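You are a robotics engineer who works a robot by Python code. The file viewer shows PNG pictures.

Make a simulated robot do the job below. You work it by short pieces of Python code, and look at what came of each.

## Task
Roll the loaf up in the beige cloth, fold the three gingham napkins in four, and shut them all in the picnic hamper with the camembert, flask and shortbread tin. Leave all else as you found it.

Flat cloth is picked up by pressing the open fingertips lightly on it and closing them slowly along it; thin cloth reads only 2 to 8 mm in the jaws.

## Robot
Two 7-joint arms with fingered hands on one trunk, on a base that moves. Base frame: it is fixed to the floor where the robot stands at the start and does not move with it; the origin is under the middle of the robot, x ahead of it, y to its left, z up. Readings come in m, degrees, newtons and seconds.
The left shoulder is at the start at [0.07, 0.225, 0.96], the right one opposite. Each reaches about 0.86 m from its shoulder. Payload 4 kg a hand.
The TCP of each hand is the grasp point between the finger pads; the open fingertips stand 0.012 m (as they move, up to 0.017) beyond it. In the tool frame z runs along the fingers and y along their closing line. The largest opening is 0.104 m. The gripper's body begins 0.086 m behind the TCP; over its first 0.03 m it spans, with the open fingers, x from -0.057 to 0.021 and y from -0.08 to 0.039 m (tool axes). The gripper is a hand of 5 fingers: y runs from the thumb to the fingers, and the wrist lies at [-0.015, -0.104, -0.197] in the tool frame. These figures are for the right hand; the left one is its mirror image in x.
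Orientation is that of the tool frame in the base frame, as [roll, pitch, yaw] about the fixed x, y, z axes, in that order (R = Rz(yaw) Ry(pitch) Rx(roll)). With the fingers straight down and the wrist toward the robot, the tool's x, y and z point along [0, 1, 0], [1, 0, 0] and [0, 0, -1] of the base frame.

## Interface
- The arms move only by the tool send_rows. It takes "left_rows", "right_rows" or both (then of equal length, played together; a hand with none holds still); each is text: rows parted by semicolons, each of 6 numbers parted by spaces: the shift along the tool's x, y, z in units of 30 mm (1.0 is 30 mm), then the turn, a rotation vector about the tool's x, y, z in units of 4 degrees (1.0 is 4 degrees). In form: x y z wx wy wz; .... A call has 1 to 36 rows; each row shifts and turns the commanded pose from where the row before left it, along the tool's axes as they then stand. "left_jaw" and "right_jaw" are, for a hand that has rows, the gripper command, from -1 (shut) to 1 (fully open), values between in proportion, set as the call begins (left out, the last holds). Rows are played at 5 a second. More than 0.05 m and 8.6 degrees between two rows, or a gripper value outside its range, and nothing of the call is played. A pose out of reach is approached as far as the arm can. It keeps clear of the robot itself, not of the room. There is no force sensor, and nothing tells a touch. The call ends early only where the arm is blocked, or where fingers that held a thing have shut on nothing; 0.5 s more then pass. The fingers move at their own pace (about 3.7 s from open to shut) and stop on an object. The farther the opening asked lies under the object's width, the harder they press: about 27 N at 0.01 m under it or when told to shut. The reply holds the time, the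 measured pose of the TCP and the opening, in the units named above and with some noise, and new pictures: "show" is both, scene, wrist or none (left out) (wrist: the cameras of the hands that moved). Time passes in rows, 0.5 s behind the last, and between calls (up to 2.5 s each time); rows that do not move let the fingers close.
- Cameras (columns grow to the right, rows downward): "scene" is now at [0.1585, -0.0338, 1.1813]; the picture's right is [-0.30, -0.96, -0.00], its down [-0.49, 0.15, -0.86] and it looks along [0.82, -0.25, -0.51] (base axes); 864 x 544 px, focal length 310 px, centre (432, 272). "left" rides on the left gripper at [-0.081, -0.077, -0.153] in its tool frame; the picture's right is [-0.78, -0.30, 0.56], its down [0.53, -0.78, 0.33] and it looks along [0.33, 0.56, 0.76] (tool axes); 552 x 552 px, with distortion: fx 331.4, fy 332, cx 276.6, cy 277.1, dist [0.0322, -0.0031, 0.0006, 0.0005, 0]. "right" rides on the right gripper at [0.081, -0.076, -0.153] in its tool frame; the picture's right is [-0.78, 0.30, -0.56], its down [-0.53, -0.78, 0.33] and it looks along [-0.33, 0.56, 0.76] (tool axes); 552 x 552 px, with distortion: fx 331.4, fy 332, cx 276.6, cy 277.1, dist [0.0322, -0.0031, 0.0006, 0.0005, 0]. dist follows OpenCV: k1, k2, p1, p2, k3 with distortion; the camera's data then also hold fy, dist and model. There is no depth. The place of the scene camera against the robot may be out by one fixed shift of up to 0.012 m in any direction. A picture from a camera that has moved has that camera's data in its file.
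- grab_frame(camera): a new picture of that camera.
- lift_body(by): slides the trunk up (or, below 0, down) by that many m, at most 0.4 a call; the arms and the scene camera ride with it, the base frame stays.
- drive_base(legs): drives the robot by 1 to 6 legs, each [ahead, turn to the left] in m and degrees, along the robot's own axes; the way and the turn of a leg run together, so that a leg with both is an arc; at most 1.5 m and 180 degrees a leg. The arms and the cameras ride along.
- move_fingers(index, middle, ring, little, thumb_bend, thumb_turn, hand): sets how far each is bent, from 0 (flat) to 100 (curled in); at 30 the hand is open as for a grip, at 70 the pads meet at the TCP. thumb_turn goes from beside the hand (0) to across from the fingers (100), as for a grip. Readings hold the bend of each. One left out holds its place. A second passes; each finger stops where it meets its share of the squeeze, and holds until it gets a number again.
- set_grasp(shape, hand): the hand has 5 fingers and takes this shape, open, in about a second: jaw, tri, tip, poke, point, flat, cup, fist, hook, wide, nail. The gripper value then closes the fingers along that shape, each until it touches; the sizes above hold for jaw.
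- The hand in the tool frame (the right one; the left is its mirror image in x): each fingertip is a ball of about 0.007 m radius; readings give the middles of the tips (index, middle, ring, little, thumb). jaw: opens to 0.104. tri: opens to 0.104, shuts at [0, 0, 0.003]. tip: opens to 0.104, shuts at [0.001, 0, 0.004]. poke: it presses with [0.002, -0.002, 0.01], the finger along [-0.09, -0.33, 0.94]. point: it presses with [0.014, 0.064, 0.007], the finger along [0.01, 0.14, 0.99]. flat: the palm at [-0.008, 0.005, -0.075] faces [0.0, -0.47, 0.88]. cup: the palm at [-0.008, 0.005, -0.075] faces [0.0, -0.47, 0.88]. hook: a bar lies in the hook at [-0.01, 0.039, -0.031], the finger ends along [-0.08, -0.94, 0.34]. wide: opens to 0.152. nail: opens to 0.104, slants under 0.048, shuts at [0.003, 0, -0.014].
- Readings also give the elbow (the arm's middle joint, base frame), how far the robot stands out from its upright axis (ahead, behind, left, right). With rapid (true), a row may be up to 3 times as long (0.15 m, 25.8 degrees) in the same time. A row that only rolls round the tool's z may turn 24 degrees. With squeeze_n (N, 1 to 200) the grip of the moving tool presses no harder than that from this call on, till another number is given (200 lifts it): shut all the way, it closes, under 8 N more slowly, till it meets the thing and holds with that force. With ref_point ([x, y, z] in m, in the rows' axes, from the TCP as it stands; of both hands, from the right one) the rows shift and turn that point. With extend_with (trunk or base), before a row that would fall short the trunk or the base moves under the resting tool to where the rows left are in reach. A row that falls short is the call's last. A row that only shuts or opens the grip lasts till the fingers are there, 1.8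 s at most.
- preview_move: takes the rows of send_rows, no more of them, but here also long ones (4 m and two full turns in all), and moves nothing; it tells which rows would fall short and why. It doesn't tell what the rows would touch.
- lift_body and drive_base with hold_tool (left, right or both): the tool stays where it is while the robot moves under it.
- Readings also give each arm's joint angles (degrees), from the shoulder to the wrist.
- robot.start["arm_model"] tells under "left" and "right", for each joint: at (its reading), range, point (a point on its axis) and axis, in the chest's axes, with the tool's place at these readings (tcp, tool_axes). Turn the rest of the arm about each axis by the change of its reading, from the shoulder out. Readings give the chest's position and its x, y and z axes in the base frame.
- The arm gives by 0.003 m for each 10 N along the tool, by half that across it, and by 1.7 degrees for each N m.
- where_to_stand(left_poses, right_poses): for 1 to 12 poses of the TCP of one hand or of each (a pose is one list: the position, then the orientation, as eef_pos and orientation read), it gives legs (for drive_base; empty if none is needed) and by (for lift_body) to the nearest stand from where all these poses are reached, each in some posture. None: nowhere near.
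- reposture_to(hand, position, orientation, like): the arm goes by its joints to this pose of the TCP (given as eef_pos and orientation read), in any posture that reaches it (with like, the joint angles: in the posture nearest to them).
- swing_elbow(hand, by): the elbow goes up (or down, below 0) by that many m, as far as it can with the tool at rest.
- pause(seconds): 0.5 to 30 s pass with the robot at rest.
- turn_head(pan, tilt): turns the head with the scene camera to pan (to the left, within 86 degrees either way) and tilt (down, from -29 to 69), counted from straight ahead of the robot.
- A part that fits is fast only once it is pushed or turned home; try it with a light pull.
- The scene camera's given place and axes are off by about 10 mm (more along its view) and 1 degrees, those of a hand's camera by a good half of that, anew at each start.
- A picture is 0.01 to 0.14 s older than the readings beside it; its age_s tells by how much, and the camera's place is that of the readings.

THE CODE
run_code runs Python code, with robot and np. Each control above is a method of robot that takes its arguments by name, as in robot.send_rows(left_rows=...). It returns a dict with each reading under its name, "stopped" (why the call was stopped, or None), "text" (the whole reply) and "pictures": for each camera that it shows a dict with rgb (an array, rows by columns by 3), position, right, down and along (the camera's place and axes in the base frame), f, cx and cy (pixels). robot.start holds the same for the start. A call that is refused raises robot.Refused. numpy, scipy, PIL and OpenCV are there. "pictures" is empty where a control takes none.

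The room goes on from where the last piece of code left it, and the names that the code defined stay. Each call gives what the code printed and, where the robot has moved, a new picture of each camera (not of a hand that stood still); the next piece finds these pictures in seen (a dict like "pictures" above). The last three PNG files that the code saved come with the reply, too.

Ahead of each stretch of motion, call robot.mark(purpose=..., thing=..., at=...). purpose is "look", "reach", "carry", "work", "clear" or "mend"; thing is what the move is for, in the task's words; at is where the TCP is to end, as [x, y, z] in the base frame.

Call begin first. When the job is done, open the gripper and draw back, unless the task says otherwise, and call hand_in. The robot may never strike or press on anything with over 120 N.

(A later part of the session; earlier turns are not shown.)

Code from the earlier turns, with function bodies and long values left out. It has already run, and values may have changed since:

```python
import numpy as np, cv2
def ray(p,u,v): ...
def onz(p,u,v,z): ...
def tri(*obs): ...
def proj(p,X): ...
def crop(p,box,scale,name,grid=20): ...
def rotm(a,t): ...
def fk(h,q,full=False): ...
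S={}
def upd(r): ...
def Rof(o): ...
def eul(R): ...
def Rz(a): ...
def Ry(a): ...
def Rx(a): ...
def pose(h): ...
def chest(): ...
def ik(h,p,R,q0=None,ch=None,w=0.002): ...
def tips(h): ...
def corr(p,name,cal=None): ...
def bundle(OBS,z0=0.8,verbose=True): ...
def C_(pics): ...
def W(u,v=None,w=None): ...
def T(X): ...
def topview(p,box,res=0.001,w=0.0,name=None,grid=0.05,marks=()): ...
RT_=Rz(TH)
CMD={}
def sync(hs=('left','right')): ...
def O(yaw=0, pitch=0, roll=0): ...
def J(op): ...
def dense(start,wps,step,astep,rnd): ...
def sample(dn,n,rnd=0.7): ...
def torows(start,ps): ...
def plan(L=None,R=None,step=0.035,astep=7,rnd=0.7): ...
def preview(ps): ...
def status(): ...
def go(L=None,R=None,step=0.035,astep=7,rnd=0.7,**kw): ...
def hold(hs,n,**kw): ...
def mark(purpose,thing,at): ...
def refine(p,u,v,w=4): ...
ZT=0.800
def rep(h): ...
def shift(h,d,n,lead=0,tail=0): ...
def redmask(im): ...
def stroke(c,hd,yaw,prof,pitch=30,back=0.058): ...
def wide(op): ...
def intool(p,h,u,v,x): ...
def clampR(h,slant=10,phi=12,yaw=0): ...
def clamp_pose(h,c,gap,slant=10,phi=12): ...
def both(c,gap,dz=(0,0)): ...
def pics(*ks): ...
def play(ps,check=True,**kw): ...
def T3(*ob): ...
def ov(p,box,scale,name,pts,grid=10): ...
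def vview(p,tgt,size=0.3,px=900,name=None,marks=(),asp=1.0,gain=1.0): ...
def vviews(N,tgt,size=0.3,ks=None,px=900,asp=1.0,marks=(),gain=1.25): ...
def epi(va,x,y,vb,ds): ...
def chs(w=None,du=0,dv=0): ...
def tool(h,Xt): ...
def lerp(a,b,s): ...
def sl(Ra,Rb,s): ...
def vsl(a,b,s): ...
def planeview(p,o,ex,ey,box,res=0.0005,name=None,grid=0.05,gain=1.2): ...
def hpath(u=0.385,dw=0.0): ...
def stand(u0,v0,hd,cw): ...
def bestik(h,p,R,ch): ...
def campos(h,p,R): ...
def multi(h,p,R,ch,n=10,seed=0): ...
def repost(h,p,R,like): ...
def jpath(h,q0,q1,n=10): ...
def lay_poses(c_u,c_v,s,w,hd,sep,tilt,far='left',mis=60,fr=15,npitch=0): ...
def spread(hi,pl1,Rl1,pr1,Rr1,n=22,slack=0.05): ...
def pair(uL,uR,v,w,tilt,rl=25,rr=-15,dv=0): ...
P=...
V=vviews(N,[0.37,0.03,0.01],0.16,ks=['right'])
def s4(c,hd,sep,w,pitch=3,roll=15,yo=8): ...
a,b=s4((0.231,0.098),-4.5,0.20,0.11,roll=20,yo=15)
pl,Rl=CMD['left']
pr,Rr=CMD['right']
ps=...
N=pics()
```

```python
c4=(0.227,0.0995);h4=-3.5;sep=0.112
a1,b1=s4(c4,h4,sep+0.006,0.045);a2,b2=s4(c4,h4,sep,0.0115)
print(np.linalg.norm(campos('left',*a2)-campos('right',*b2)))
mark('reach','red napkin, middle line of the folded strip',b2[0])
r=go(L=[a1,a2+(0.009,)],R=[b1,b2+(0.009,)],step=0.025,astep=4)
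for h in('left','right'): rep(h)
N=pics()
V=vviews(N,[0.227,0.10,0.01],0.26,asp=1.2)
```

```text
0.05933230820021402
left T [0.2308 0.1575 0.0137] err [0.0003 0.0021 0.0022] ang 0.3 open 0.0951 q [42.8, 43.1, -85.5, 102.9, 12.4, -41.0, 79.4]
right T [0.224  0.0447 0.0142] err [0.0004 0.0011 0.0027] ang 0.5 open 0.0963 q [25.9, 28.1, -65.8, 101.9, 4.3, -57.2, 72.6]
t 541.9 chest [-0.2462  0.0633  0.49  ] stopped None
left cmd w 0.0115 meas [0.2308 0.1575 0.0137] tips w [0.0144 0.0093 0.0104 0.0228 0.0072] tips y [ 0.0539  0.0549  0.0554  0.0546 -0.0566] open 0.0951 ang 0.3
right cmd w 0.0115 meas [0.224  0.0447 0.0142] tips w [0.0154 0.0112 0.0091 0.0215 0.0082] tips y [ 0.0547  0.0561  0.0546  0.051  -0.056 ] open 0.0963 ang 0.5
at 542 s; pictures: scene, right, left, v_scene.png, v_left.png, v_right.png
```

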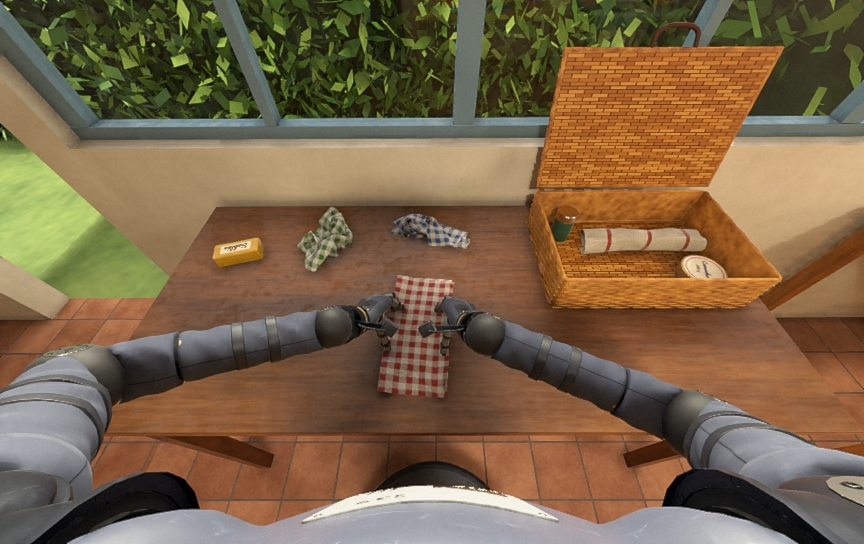

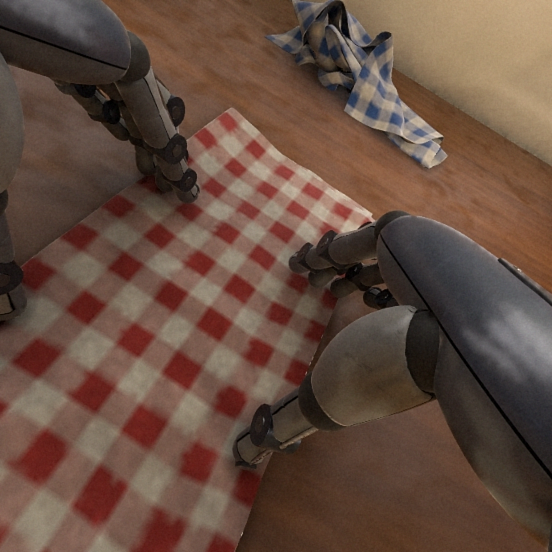

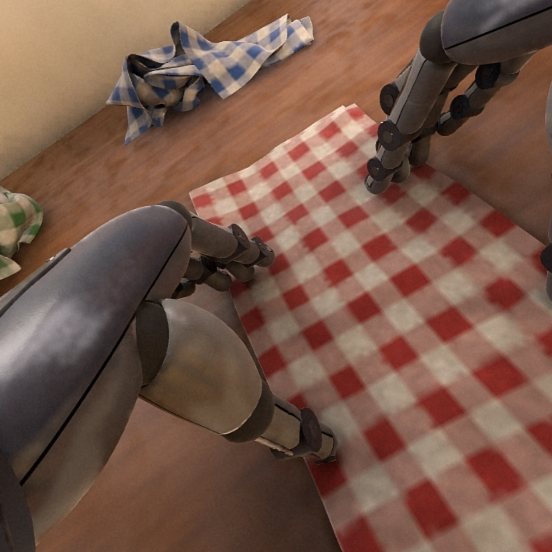

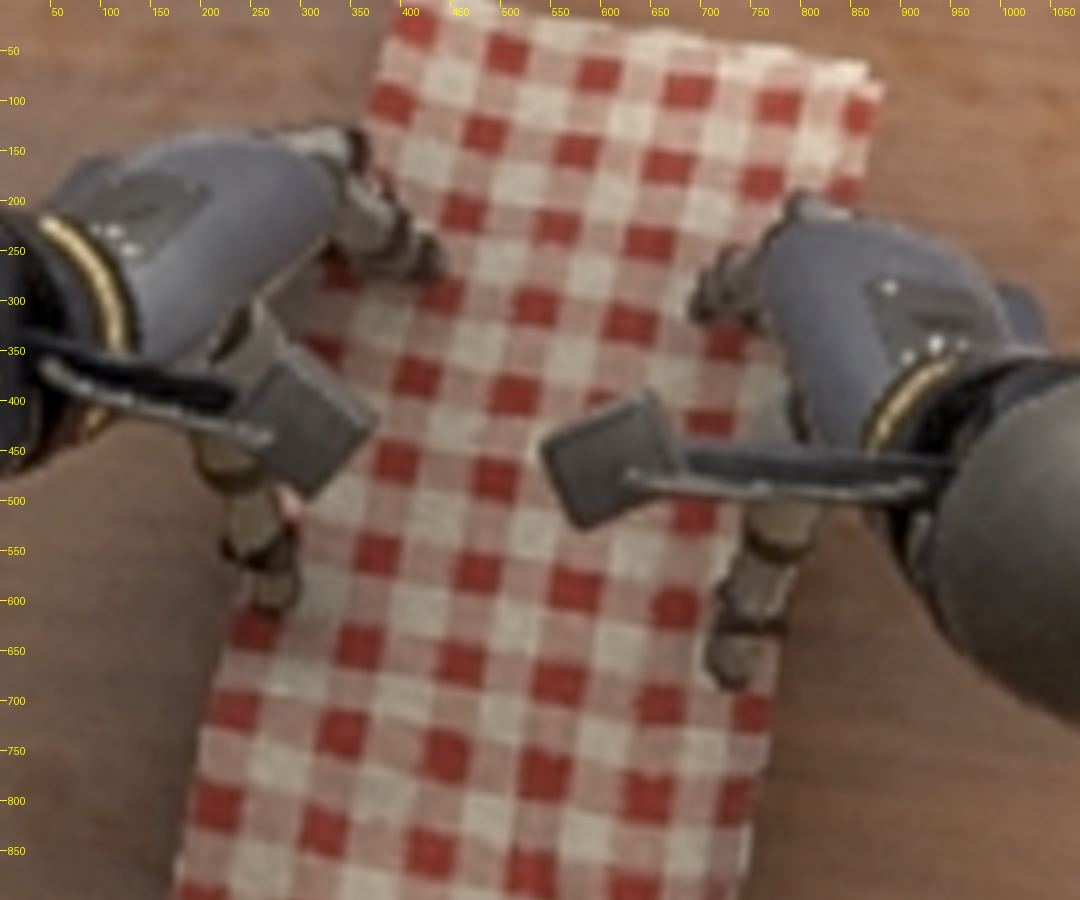

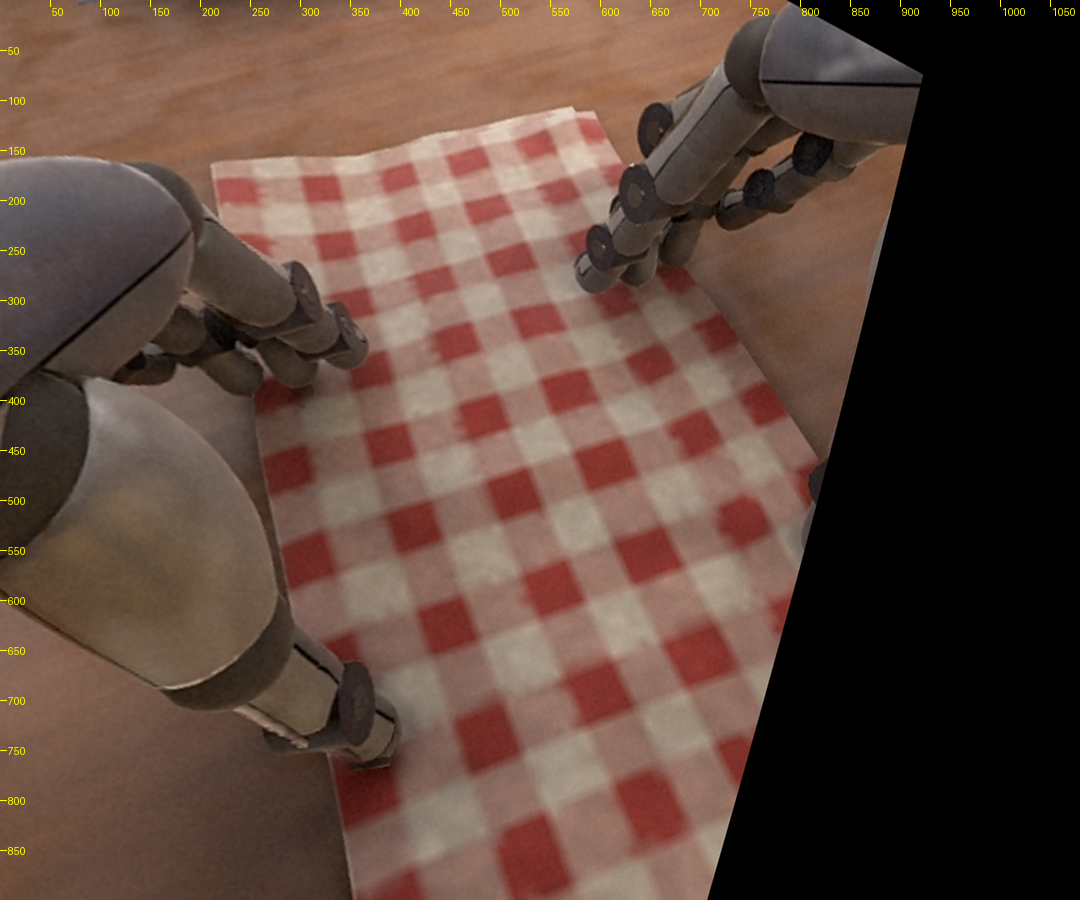

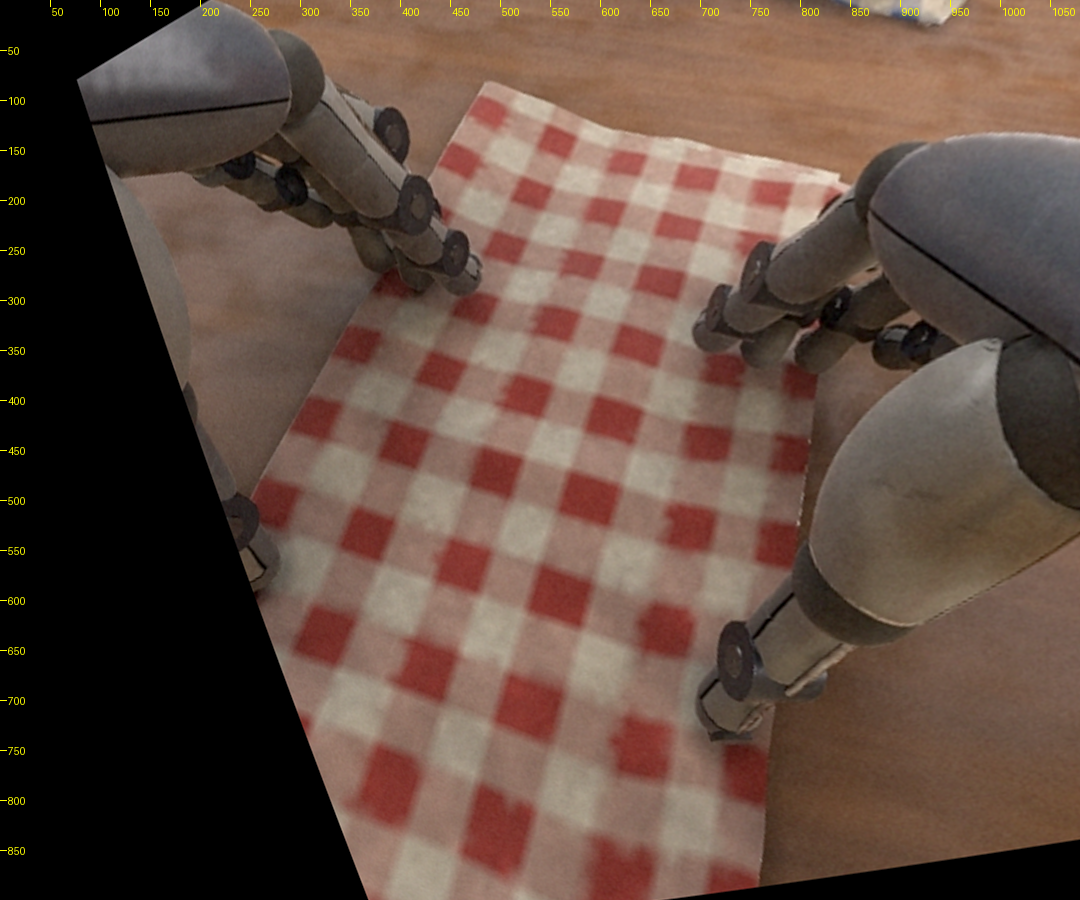

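```python
mark('work','red napkin: second fold, gather the middle line',b2[0])
a3,b3=s4(c4,h4,sep-0.002,0.0115,pitch=1.3)
r=play({'left':[a3],'right':[b3]},quiet=True)
for h in('left','right'): rep(h)
a4,b4=s4(c4,h4,sep-0.002,0.013,pitch=1.3)
r=play({'left':[(lerp(a3[0],a4[0],min(1,i/8)),a3[1]) for i in range(1,17)],'right':[(lerp(b3[0],b4[0],min(1,i/8)),b3[1]) for i in range(1,17)]},jl=0.0,jr=0.0,sq=12)
for h in('left','right'): rep(h)
N=pics()
V=vviews(N,[0.227,0.10,0.01],0.26,asp=1.2)
```

```text
left cmd w 0.0115 meas [0.2303 0.1563 0.0135] tips w [0.0128 0.0077 0.0089 0.0214 0.0088] tips y [ 0.0539  0.0549  0.0554  0.0546 -0.0551] open 0.0969 ang 0.6
right cmd w 0.0115 meas [0.2232 0.0455 0.0138] tips w [0.0142 0.0101 0.0089 0.0202 0.01  ] tips y [ 0.0547  0.0561  0.0542  0.0505 -0.0548] open 0.0919 ang 0.6
left T [0.2299 0.1553 0.0156] err [-0.0004  0.0009  0.0026] ang 0.2 open 0.0 q [44.2, 42.6, -86.0, 102.9, 15.6, -42.4, 78.3]
right T [0.2224 0.0468 0.0159] err [-0.0012  0.0022  0.0029] ang 0.4 open 0.0 q [26.4, 27.8, -65.7, 102.0, 6.1, -58.1, 71.9]
t 551.2 chest [-0.2466  0.0633  0.4899] stopped None
left cmd w 0.0130 meas [0.2299 0.1553 0.0156] tips w [0.0127 0.0092 0.0086 0.0166 0.0116] tips y [ 0.0035  0.0077  0.0001  0.0024 -0.0115] open 0.0 ang 0.2
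right cmd w 0.0130 meas [0.2224 0.0468 0.0159] tips w [0.0142 0.0092 0.01   0.0162 0.0129] tips y [ 0.003   0.0061 -0.0011  0.0304 -0.0109] open 0.0 ang 0.4
at 551 s; pictures: scene, right, left, v_scene.png, v_left.png, v_right.png
```

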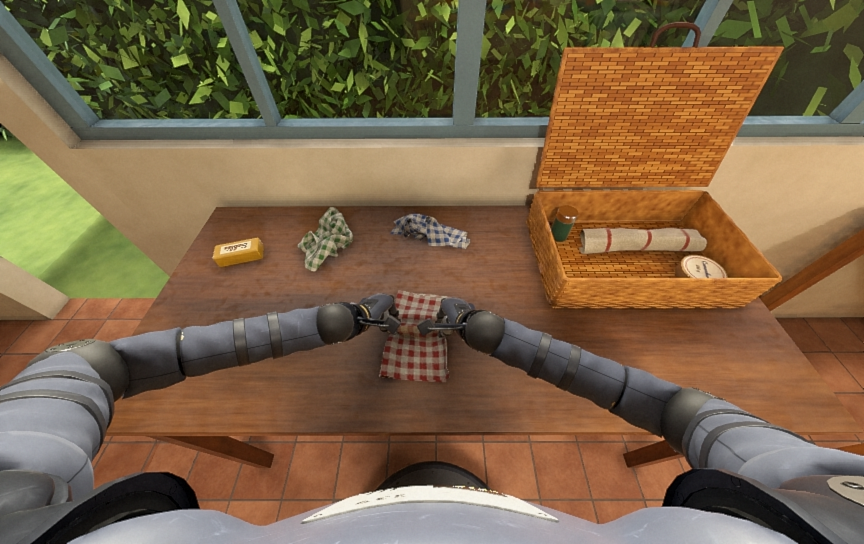

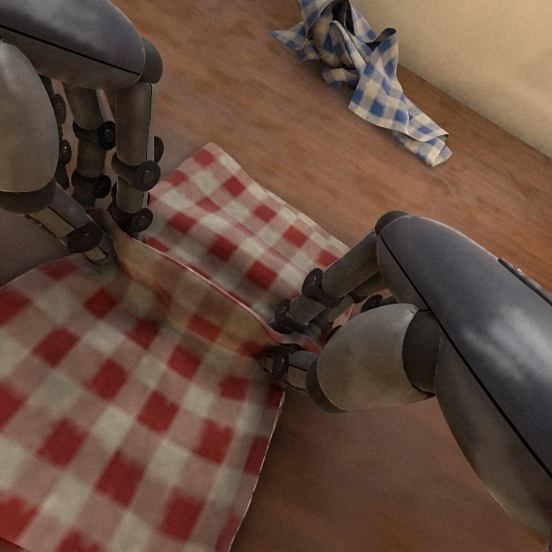

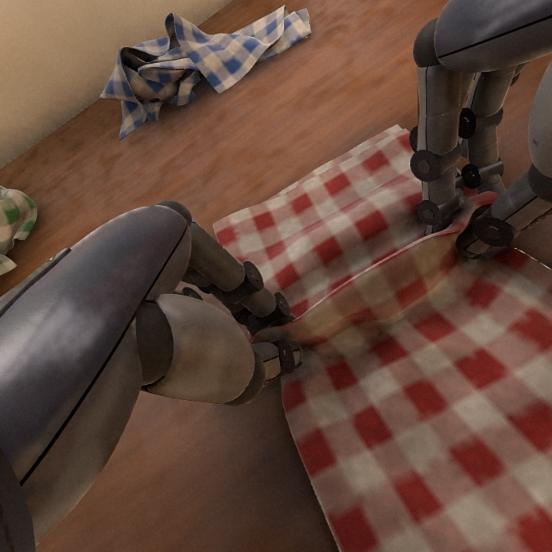

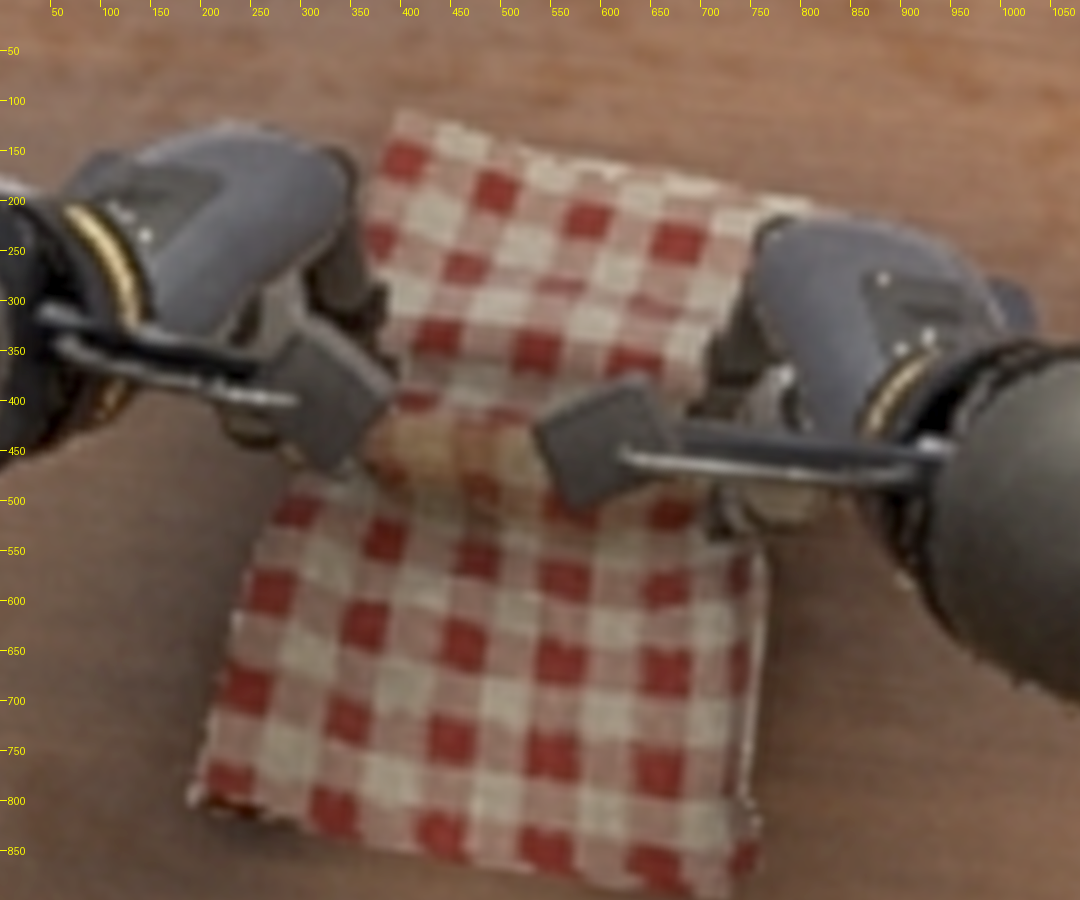

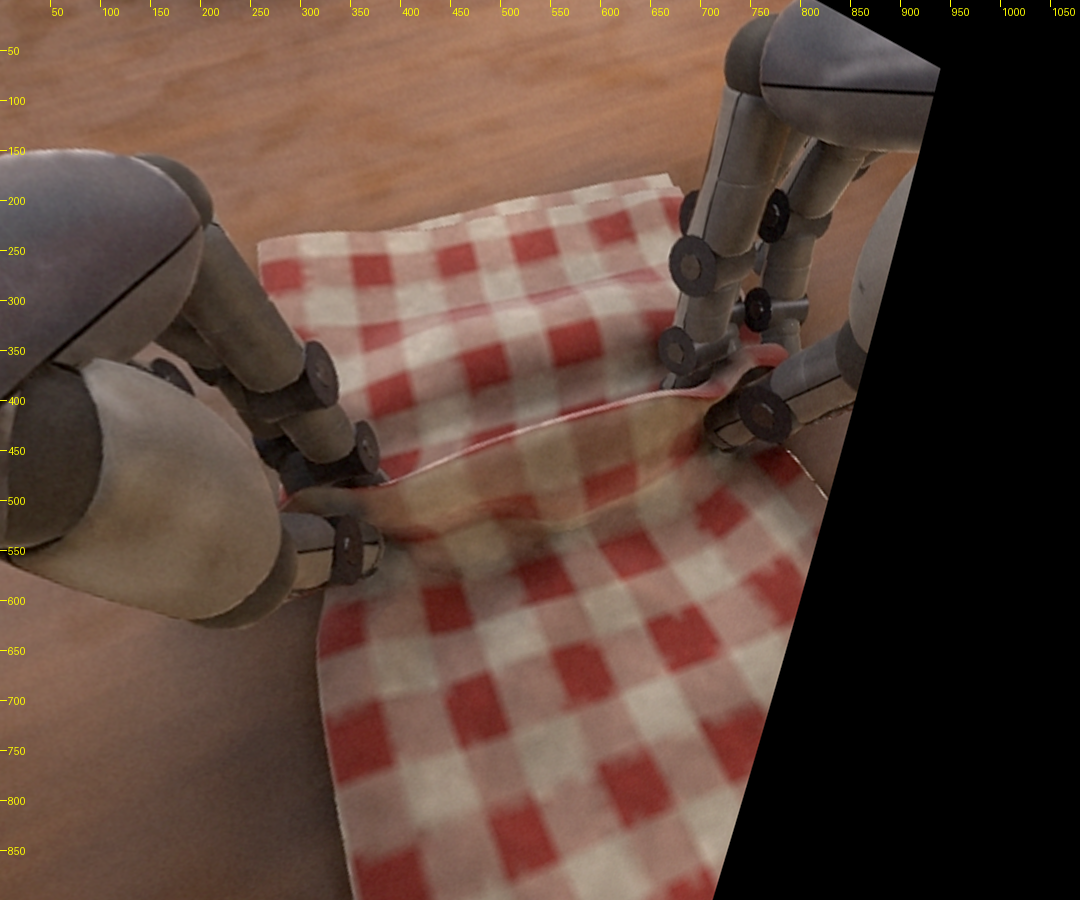

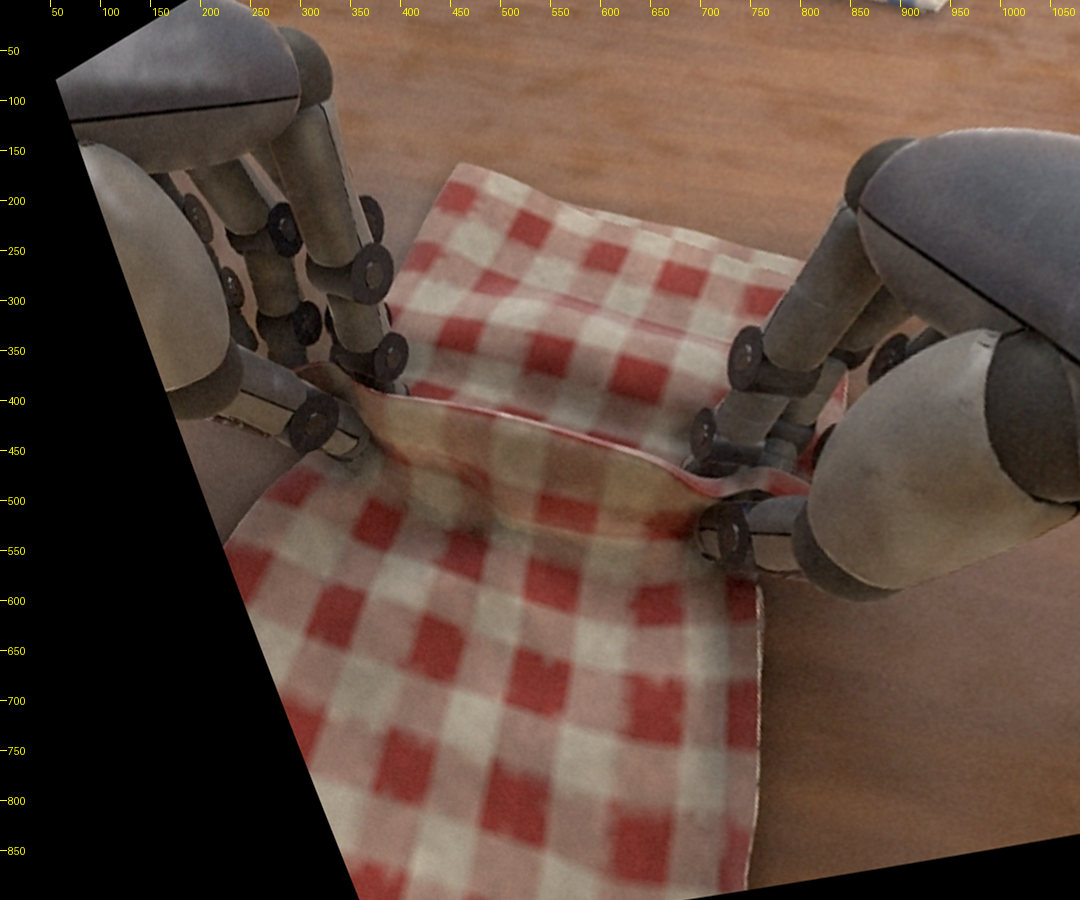

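```python
mark('work','red napkin: second fold, lift by the middle line',W(0.227,0.044,0.30))
a5,b5=s4(c4,h4,sep-0.001,0.14,pitch=0,roll=16);a6,b6=s4((0.25,0.07),0,sep-0.001,0.29,pitch=0,roll=17)
r=go(L=[a5+(0.014,),a6],R=[b5+(0.014,),b6],step=0.025,astep=4)
N=pics()
V=vviews(N,[0.25,0.07,0.22],0.24,asp=1.2)
```

```text
left T [0.2495 0.1265 0.2908] err [-0.0005  0.001   0.0008] ang 0.5 open 0.0 q [74.1, 43.6, -74.6, 122.8, 52.5, -72.7, 76.1]
right T [0.2499 0.0149 0.2895] err [-0.0001  0.0004 -0.0005] ang 0.1 open 0.0 q [51.3, 32.3, -48.2, 122.6, 43.1, -89.4, 63.4]
t 555.3 chest [-0.2457  0.0635  0.4896] stopped None
at 556 s; pictures: scene, right, left, v_scene.png, v_left.png, v_right.png
```

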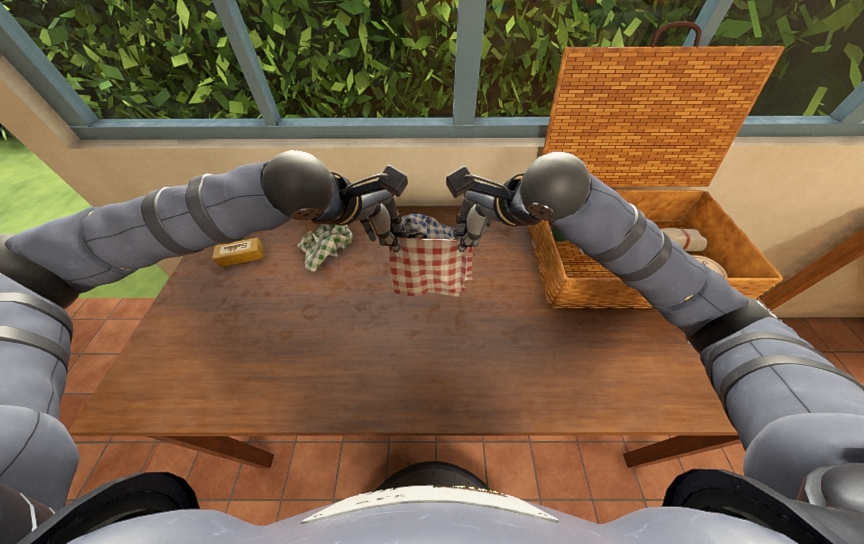

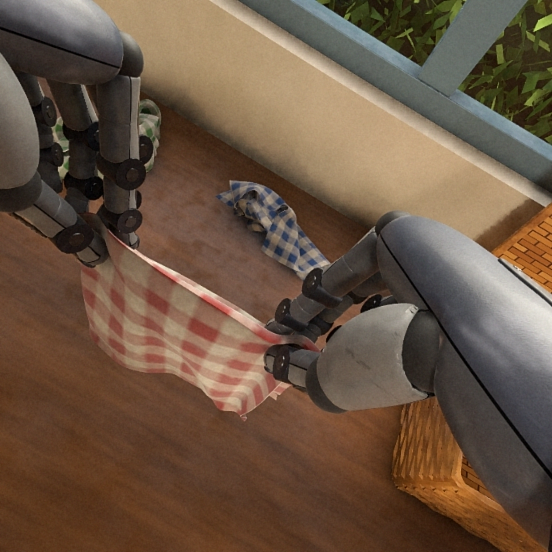

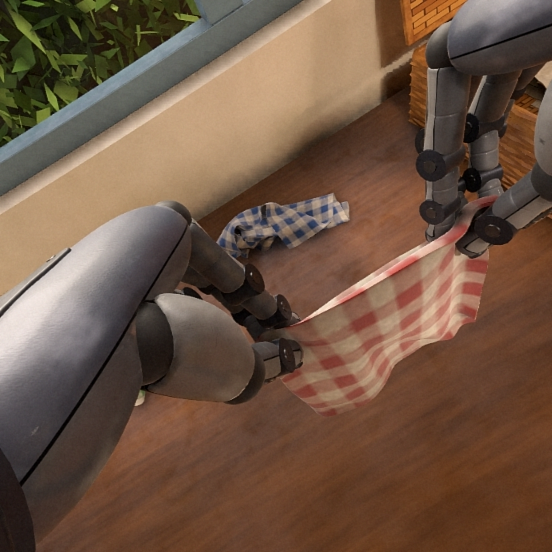

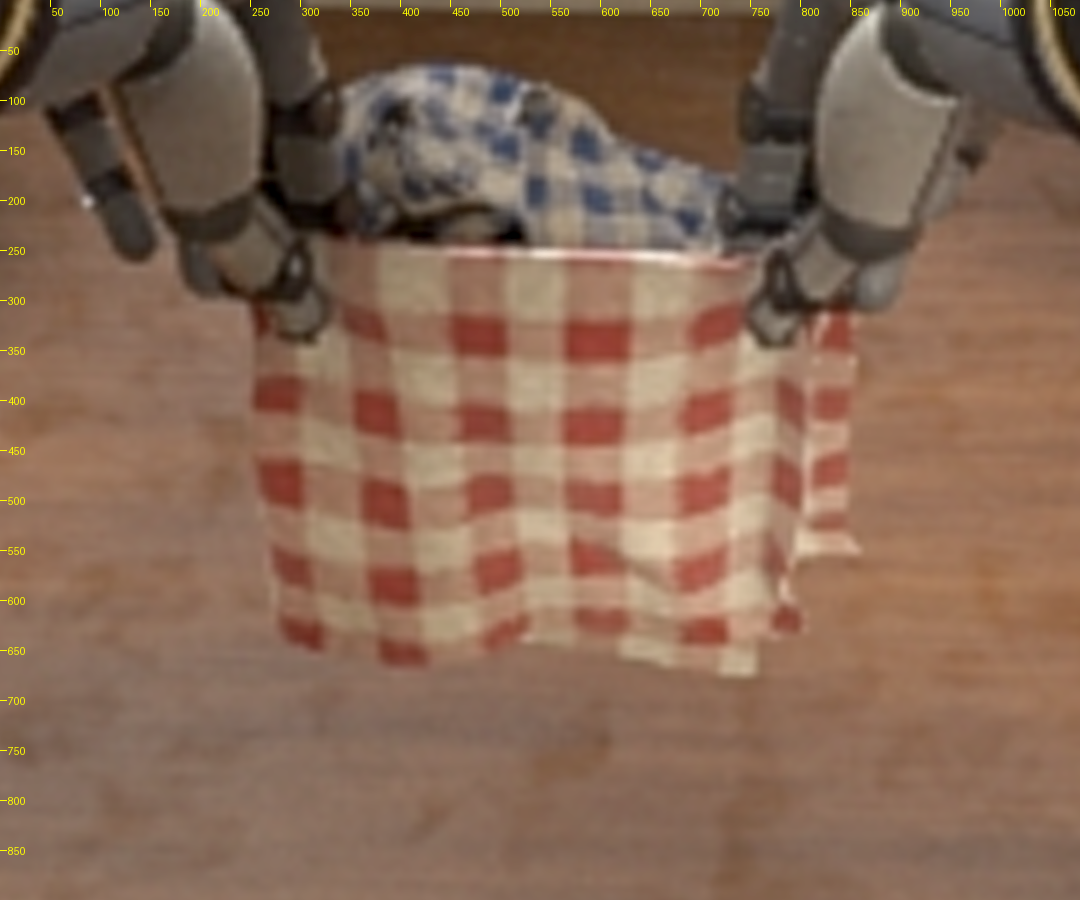

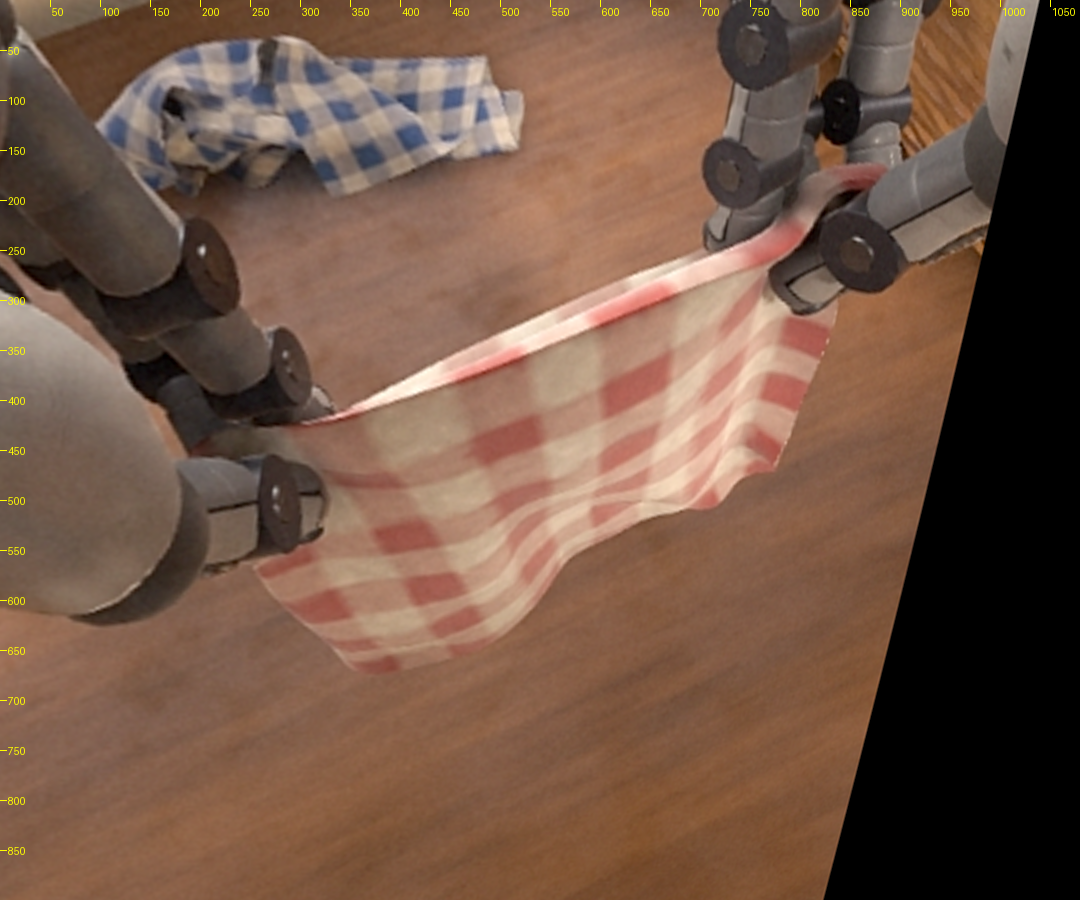

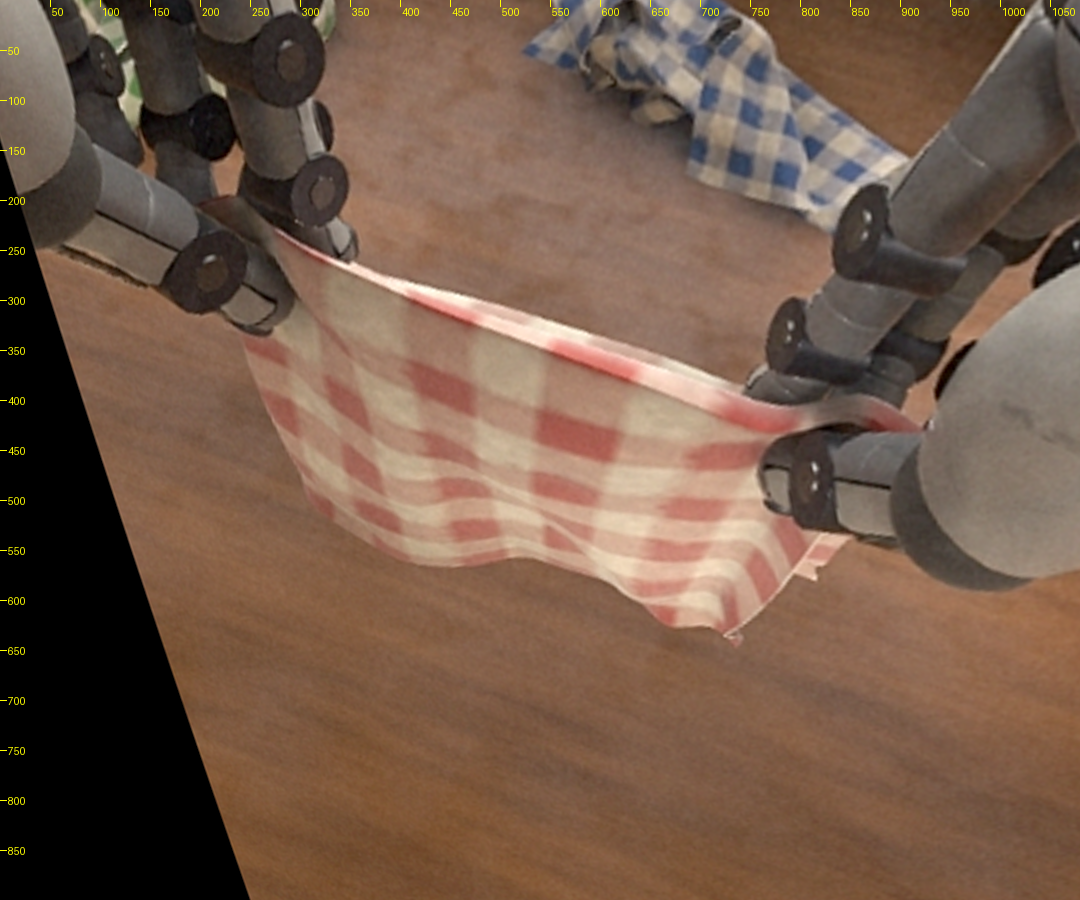

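```python
mark('carry','red napkin to the hamper',W(0.42,-0.48,0.03))
r=robot.drive_base(legs=[[-0.13,0],[0,-90],[0.075,0],[0.262,84]]);upd(r);sync();status()
print(S['robot x, y, heading'])
N=pics()
```

```text
left T [ 0.2865 -0.1902  0.2915] err [0. 0. 0.] ang 0.0 open 0.0 q [74.0, 43.6, -74.4, 122.9, 52.4, -72.8, 76.3]
right T [ 0.2734 -0.301   0.2892] err [0. 0. 0.] ang 0.0 open 0.0 q [51.2, 32.4, -48.1, 122.4, 43.5, -89.2, 62.9]
t 565.3 chest [-0.2127 -0.193   0.4896] stopped None
[0.3799, -1.3017, -0.9]
at 566 s; pictures: scene, right, left
```

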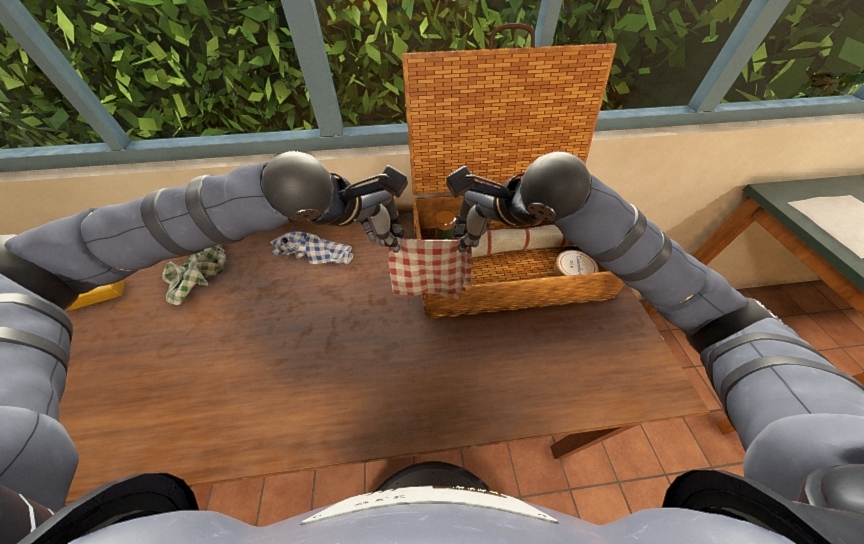

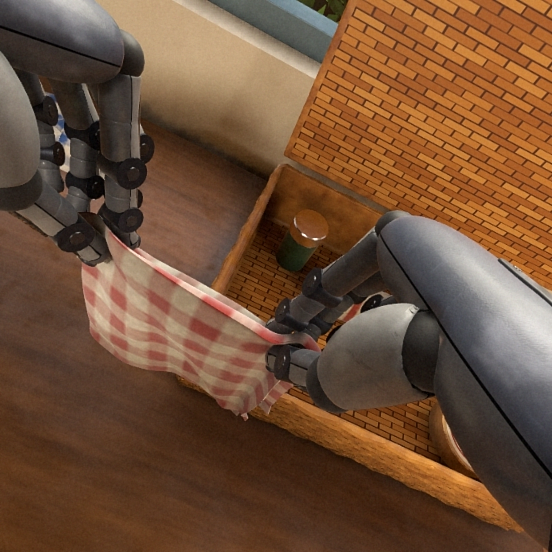

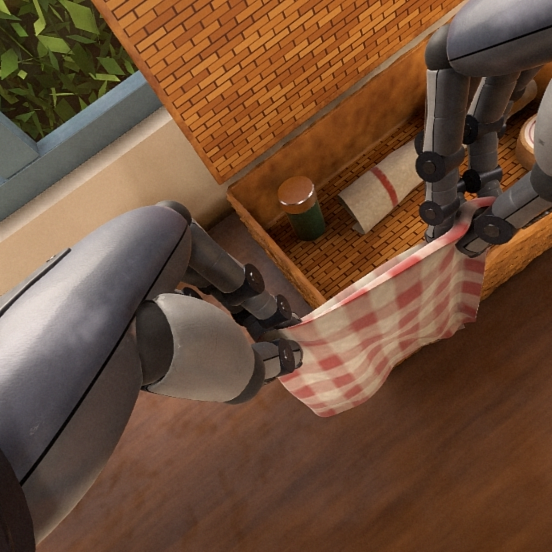

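```python
topview(N['scene'],(0.22,0.70,-0.80,-0.15),0.0007,w=0.116,name='rim.png');
topview(N['left'],(0.22,0.70,-0.80,-0.15),0.0007,w=0.006,name='floorL.png');
topview(N['scene'],(0.22,0.70,-0.80,-0.15),0.0007,w=0.006,name='floorS.png');
```

```text
at 566 s; pictures: rim.png, floorL.png, floorS.png
```

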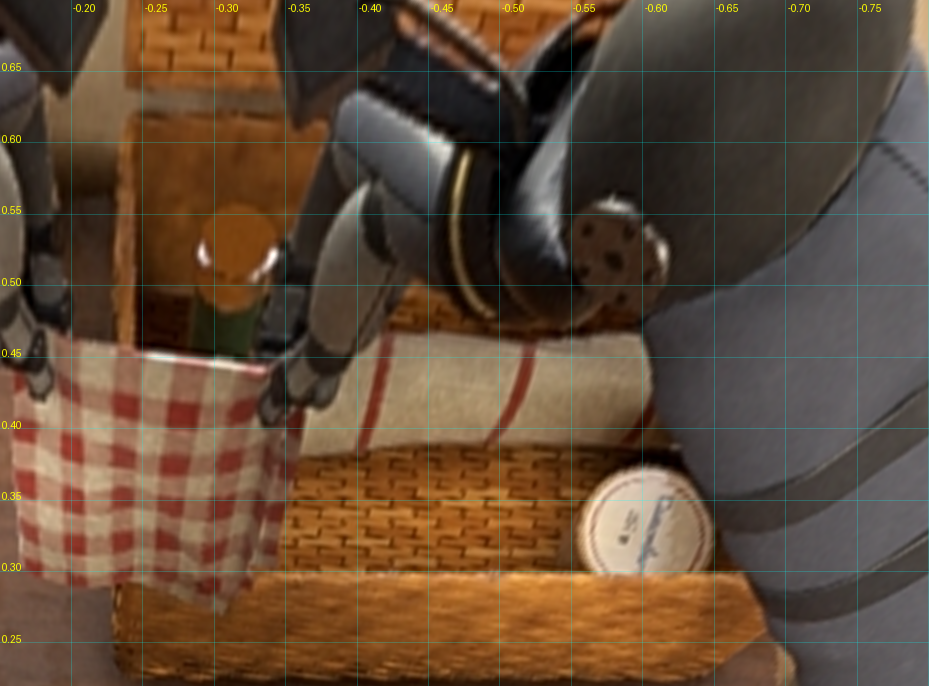

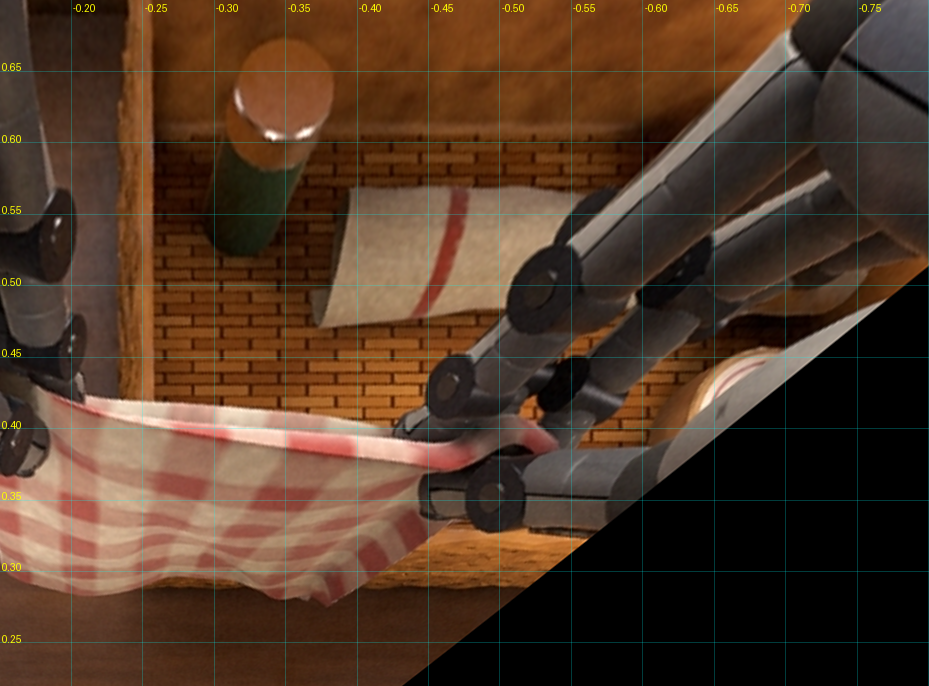

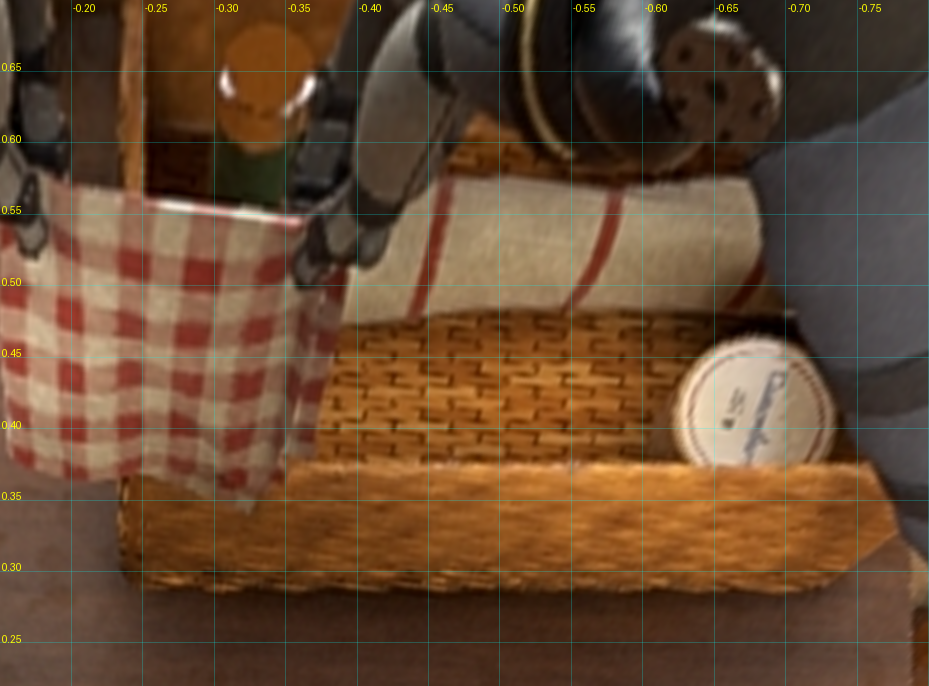

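```python
VC=-0.415;sp=sep-0.001
def hp2(u,w,pt,vc=None): return s4((u,VC if vc is None else vc),0,sp,w,pitch=pt,roll=17)
a,b=hp2(0.332,0.275,0)
mark('carry','red napkin into the hamper',hp2(0.436,0.029,-15)[1][0])
r=go(L=[a],R=[b],step=0.025,astep=4,quiet=True)
r=robot.lift_body(by=-0.10);upd(r);sync();status()
P=[hp2(0.33,0.145,-2),hp2(0.375,0.095,-7),hp2(0.42,0.047,-13),hp2(0.436,0.029,-15)]
ps=plan(L=[p[0] for p in P],R=[p[1] for p in P],step=0.013,astep=3);print(len(ps['left']),preview(ps).split('\n')[0][:300])
N=pics()
```

```text
left T [ 0.3322 -0.3589  0.1762] err [0. 0. 0.] ang 0.0 open 0.0 q [76.1, 11.5, -78.9, 94.6, 42.8, -77.4, 86.3]
right T [ 0.3325 -0.4704  0.1759] err [0. 0. 0.] ang 0.0 open 0.0 q [47.6, 49.7, -37.1, 103.2, 66.5, -71.4, 27.9]
t 570.6 chest [-0.2126 -0.1927  0.3901] stopped None
17 every row is in reach
at 571 s; pictures: scene, right, left
```

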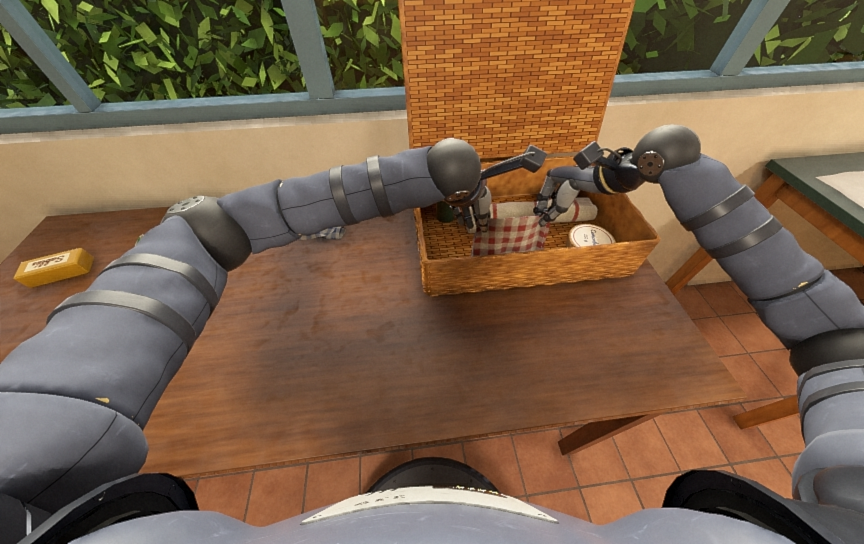

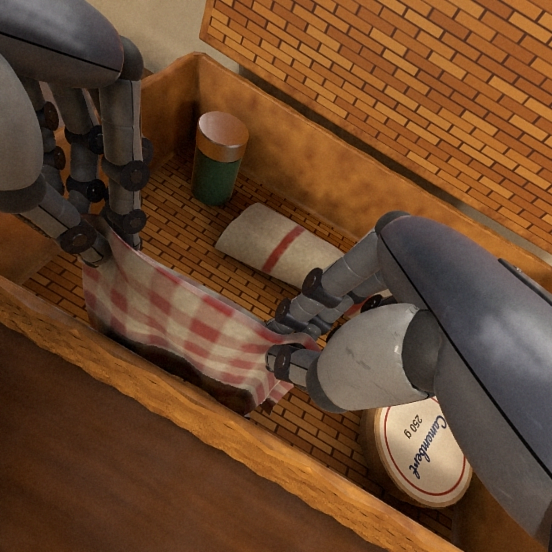

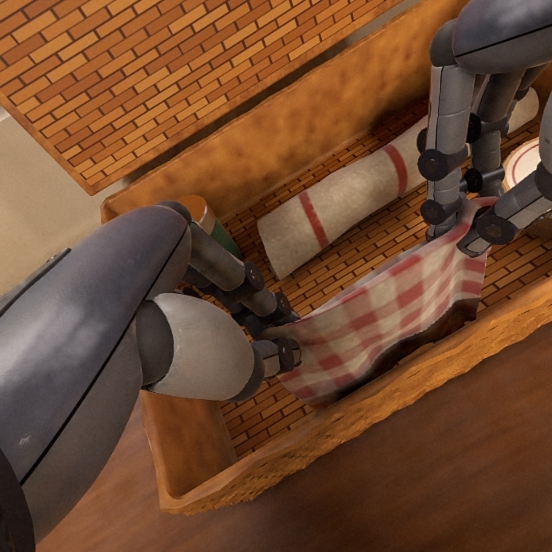

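```python
r=play(ps)
N=pics()
V=vviews(N,[0.40,-0.415,0.02],0.26,asp=1.2,ks=['left','right'])
```

```text
left T [ 0.4367 -0.3597  0.0282] err [ 0.0007 -0.0002 -0.0008] ang 0.3 open 0.0 q [70.5, -4.0, -81.1, 40.3, 63.5, -55.5, 52.5]
right T [ 0.4357 -0.4707  0.0279] err [-0.0003 -0.0002 -0.0011] ang 0.4 open 0.0 q [57.9, 24.3, -46.5, 50.6, 64.3, -68.4, 4.8]
t 575.2 chest [-0.2123 -0.1927  0.3906] stopped None
at 575 s; pictures: scene, right, left, v_left.png, v_right.png
```

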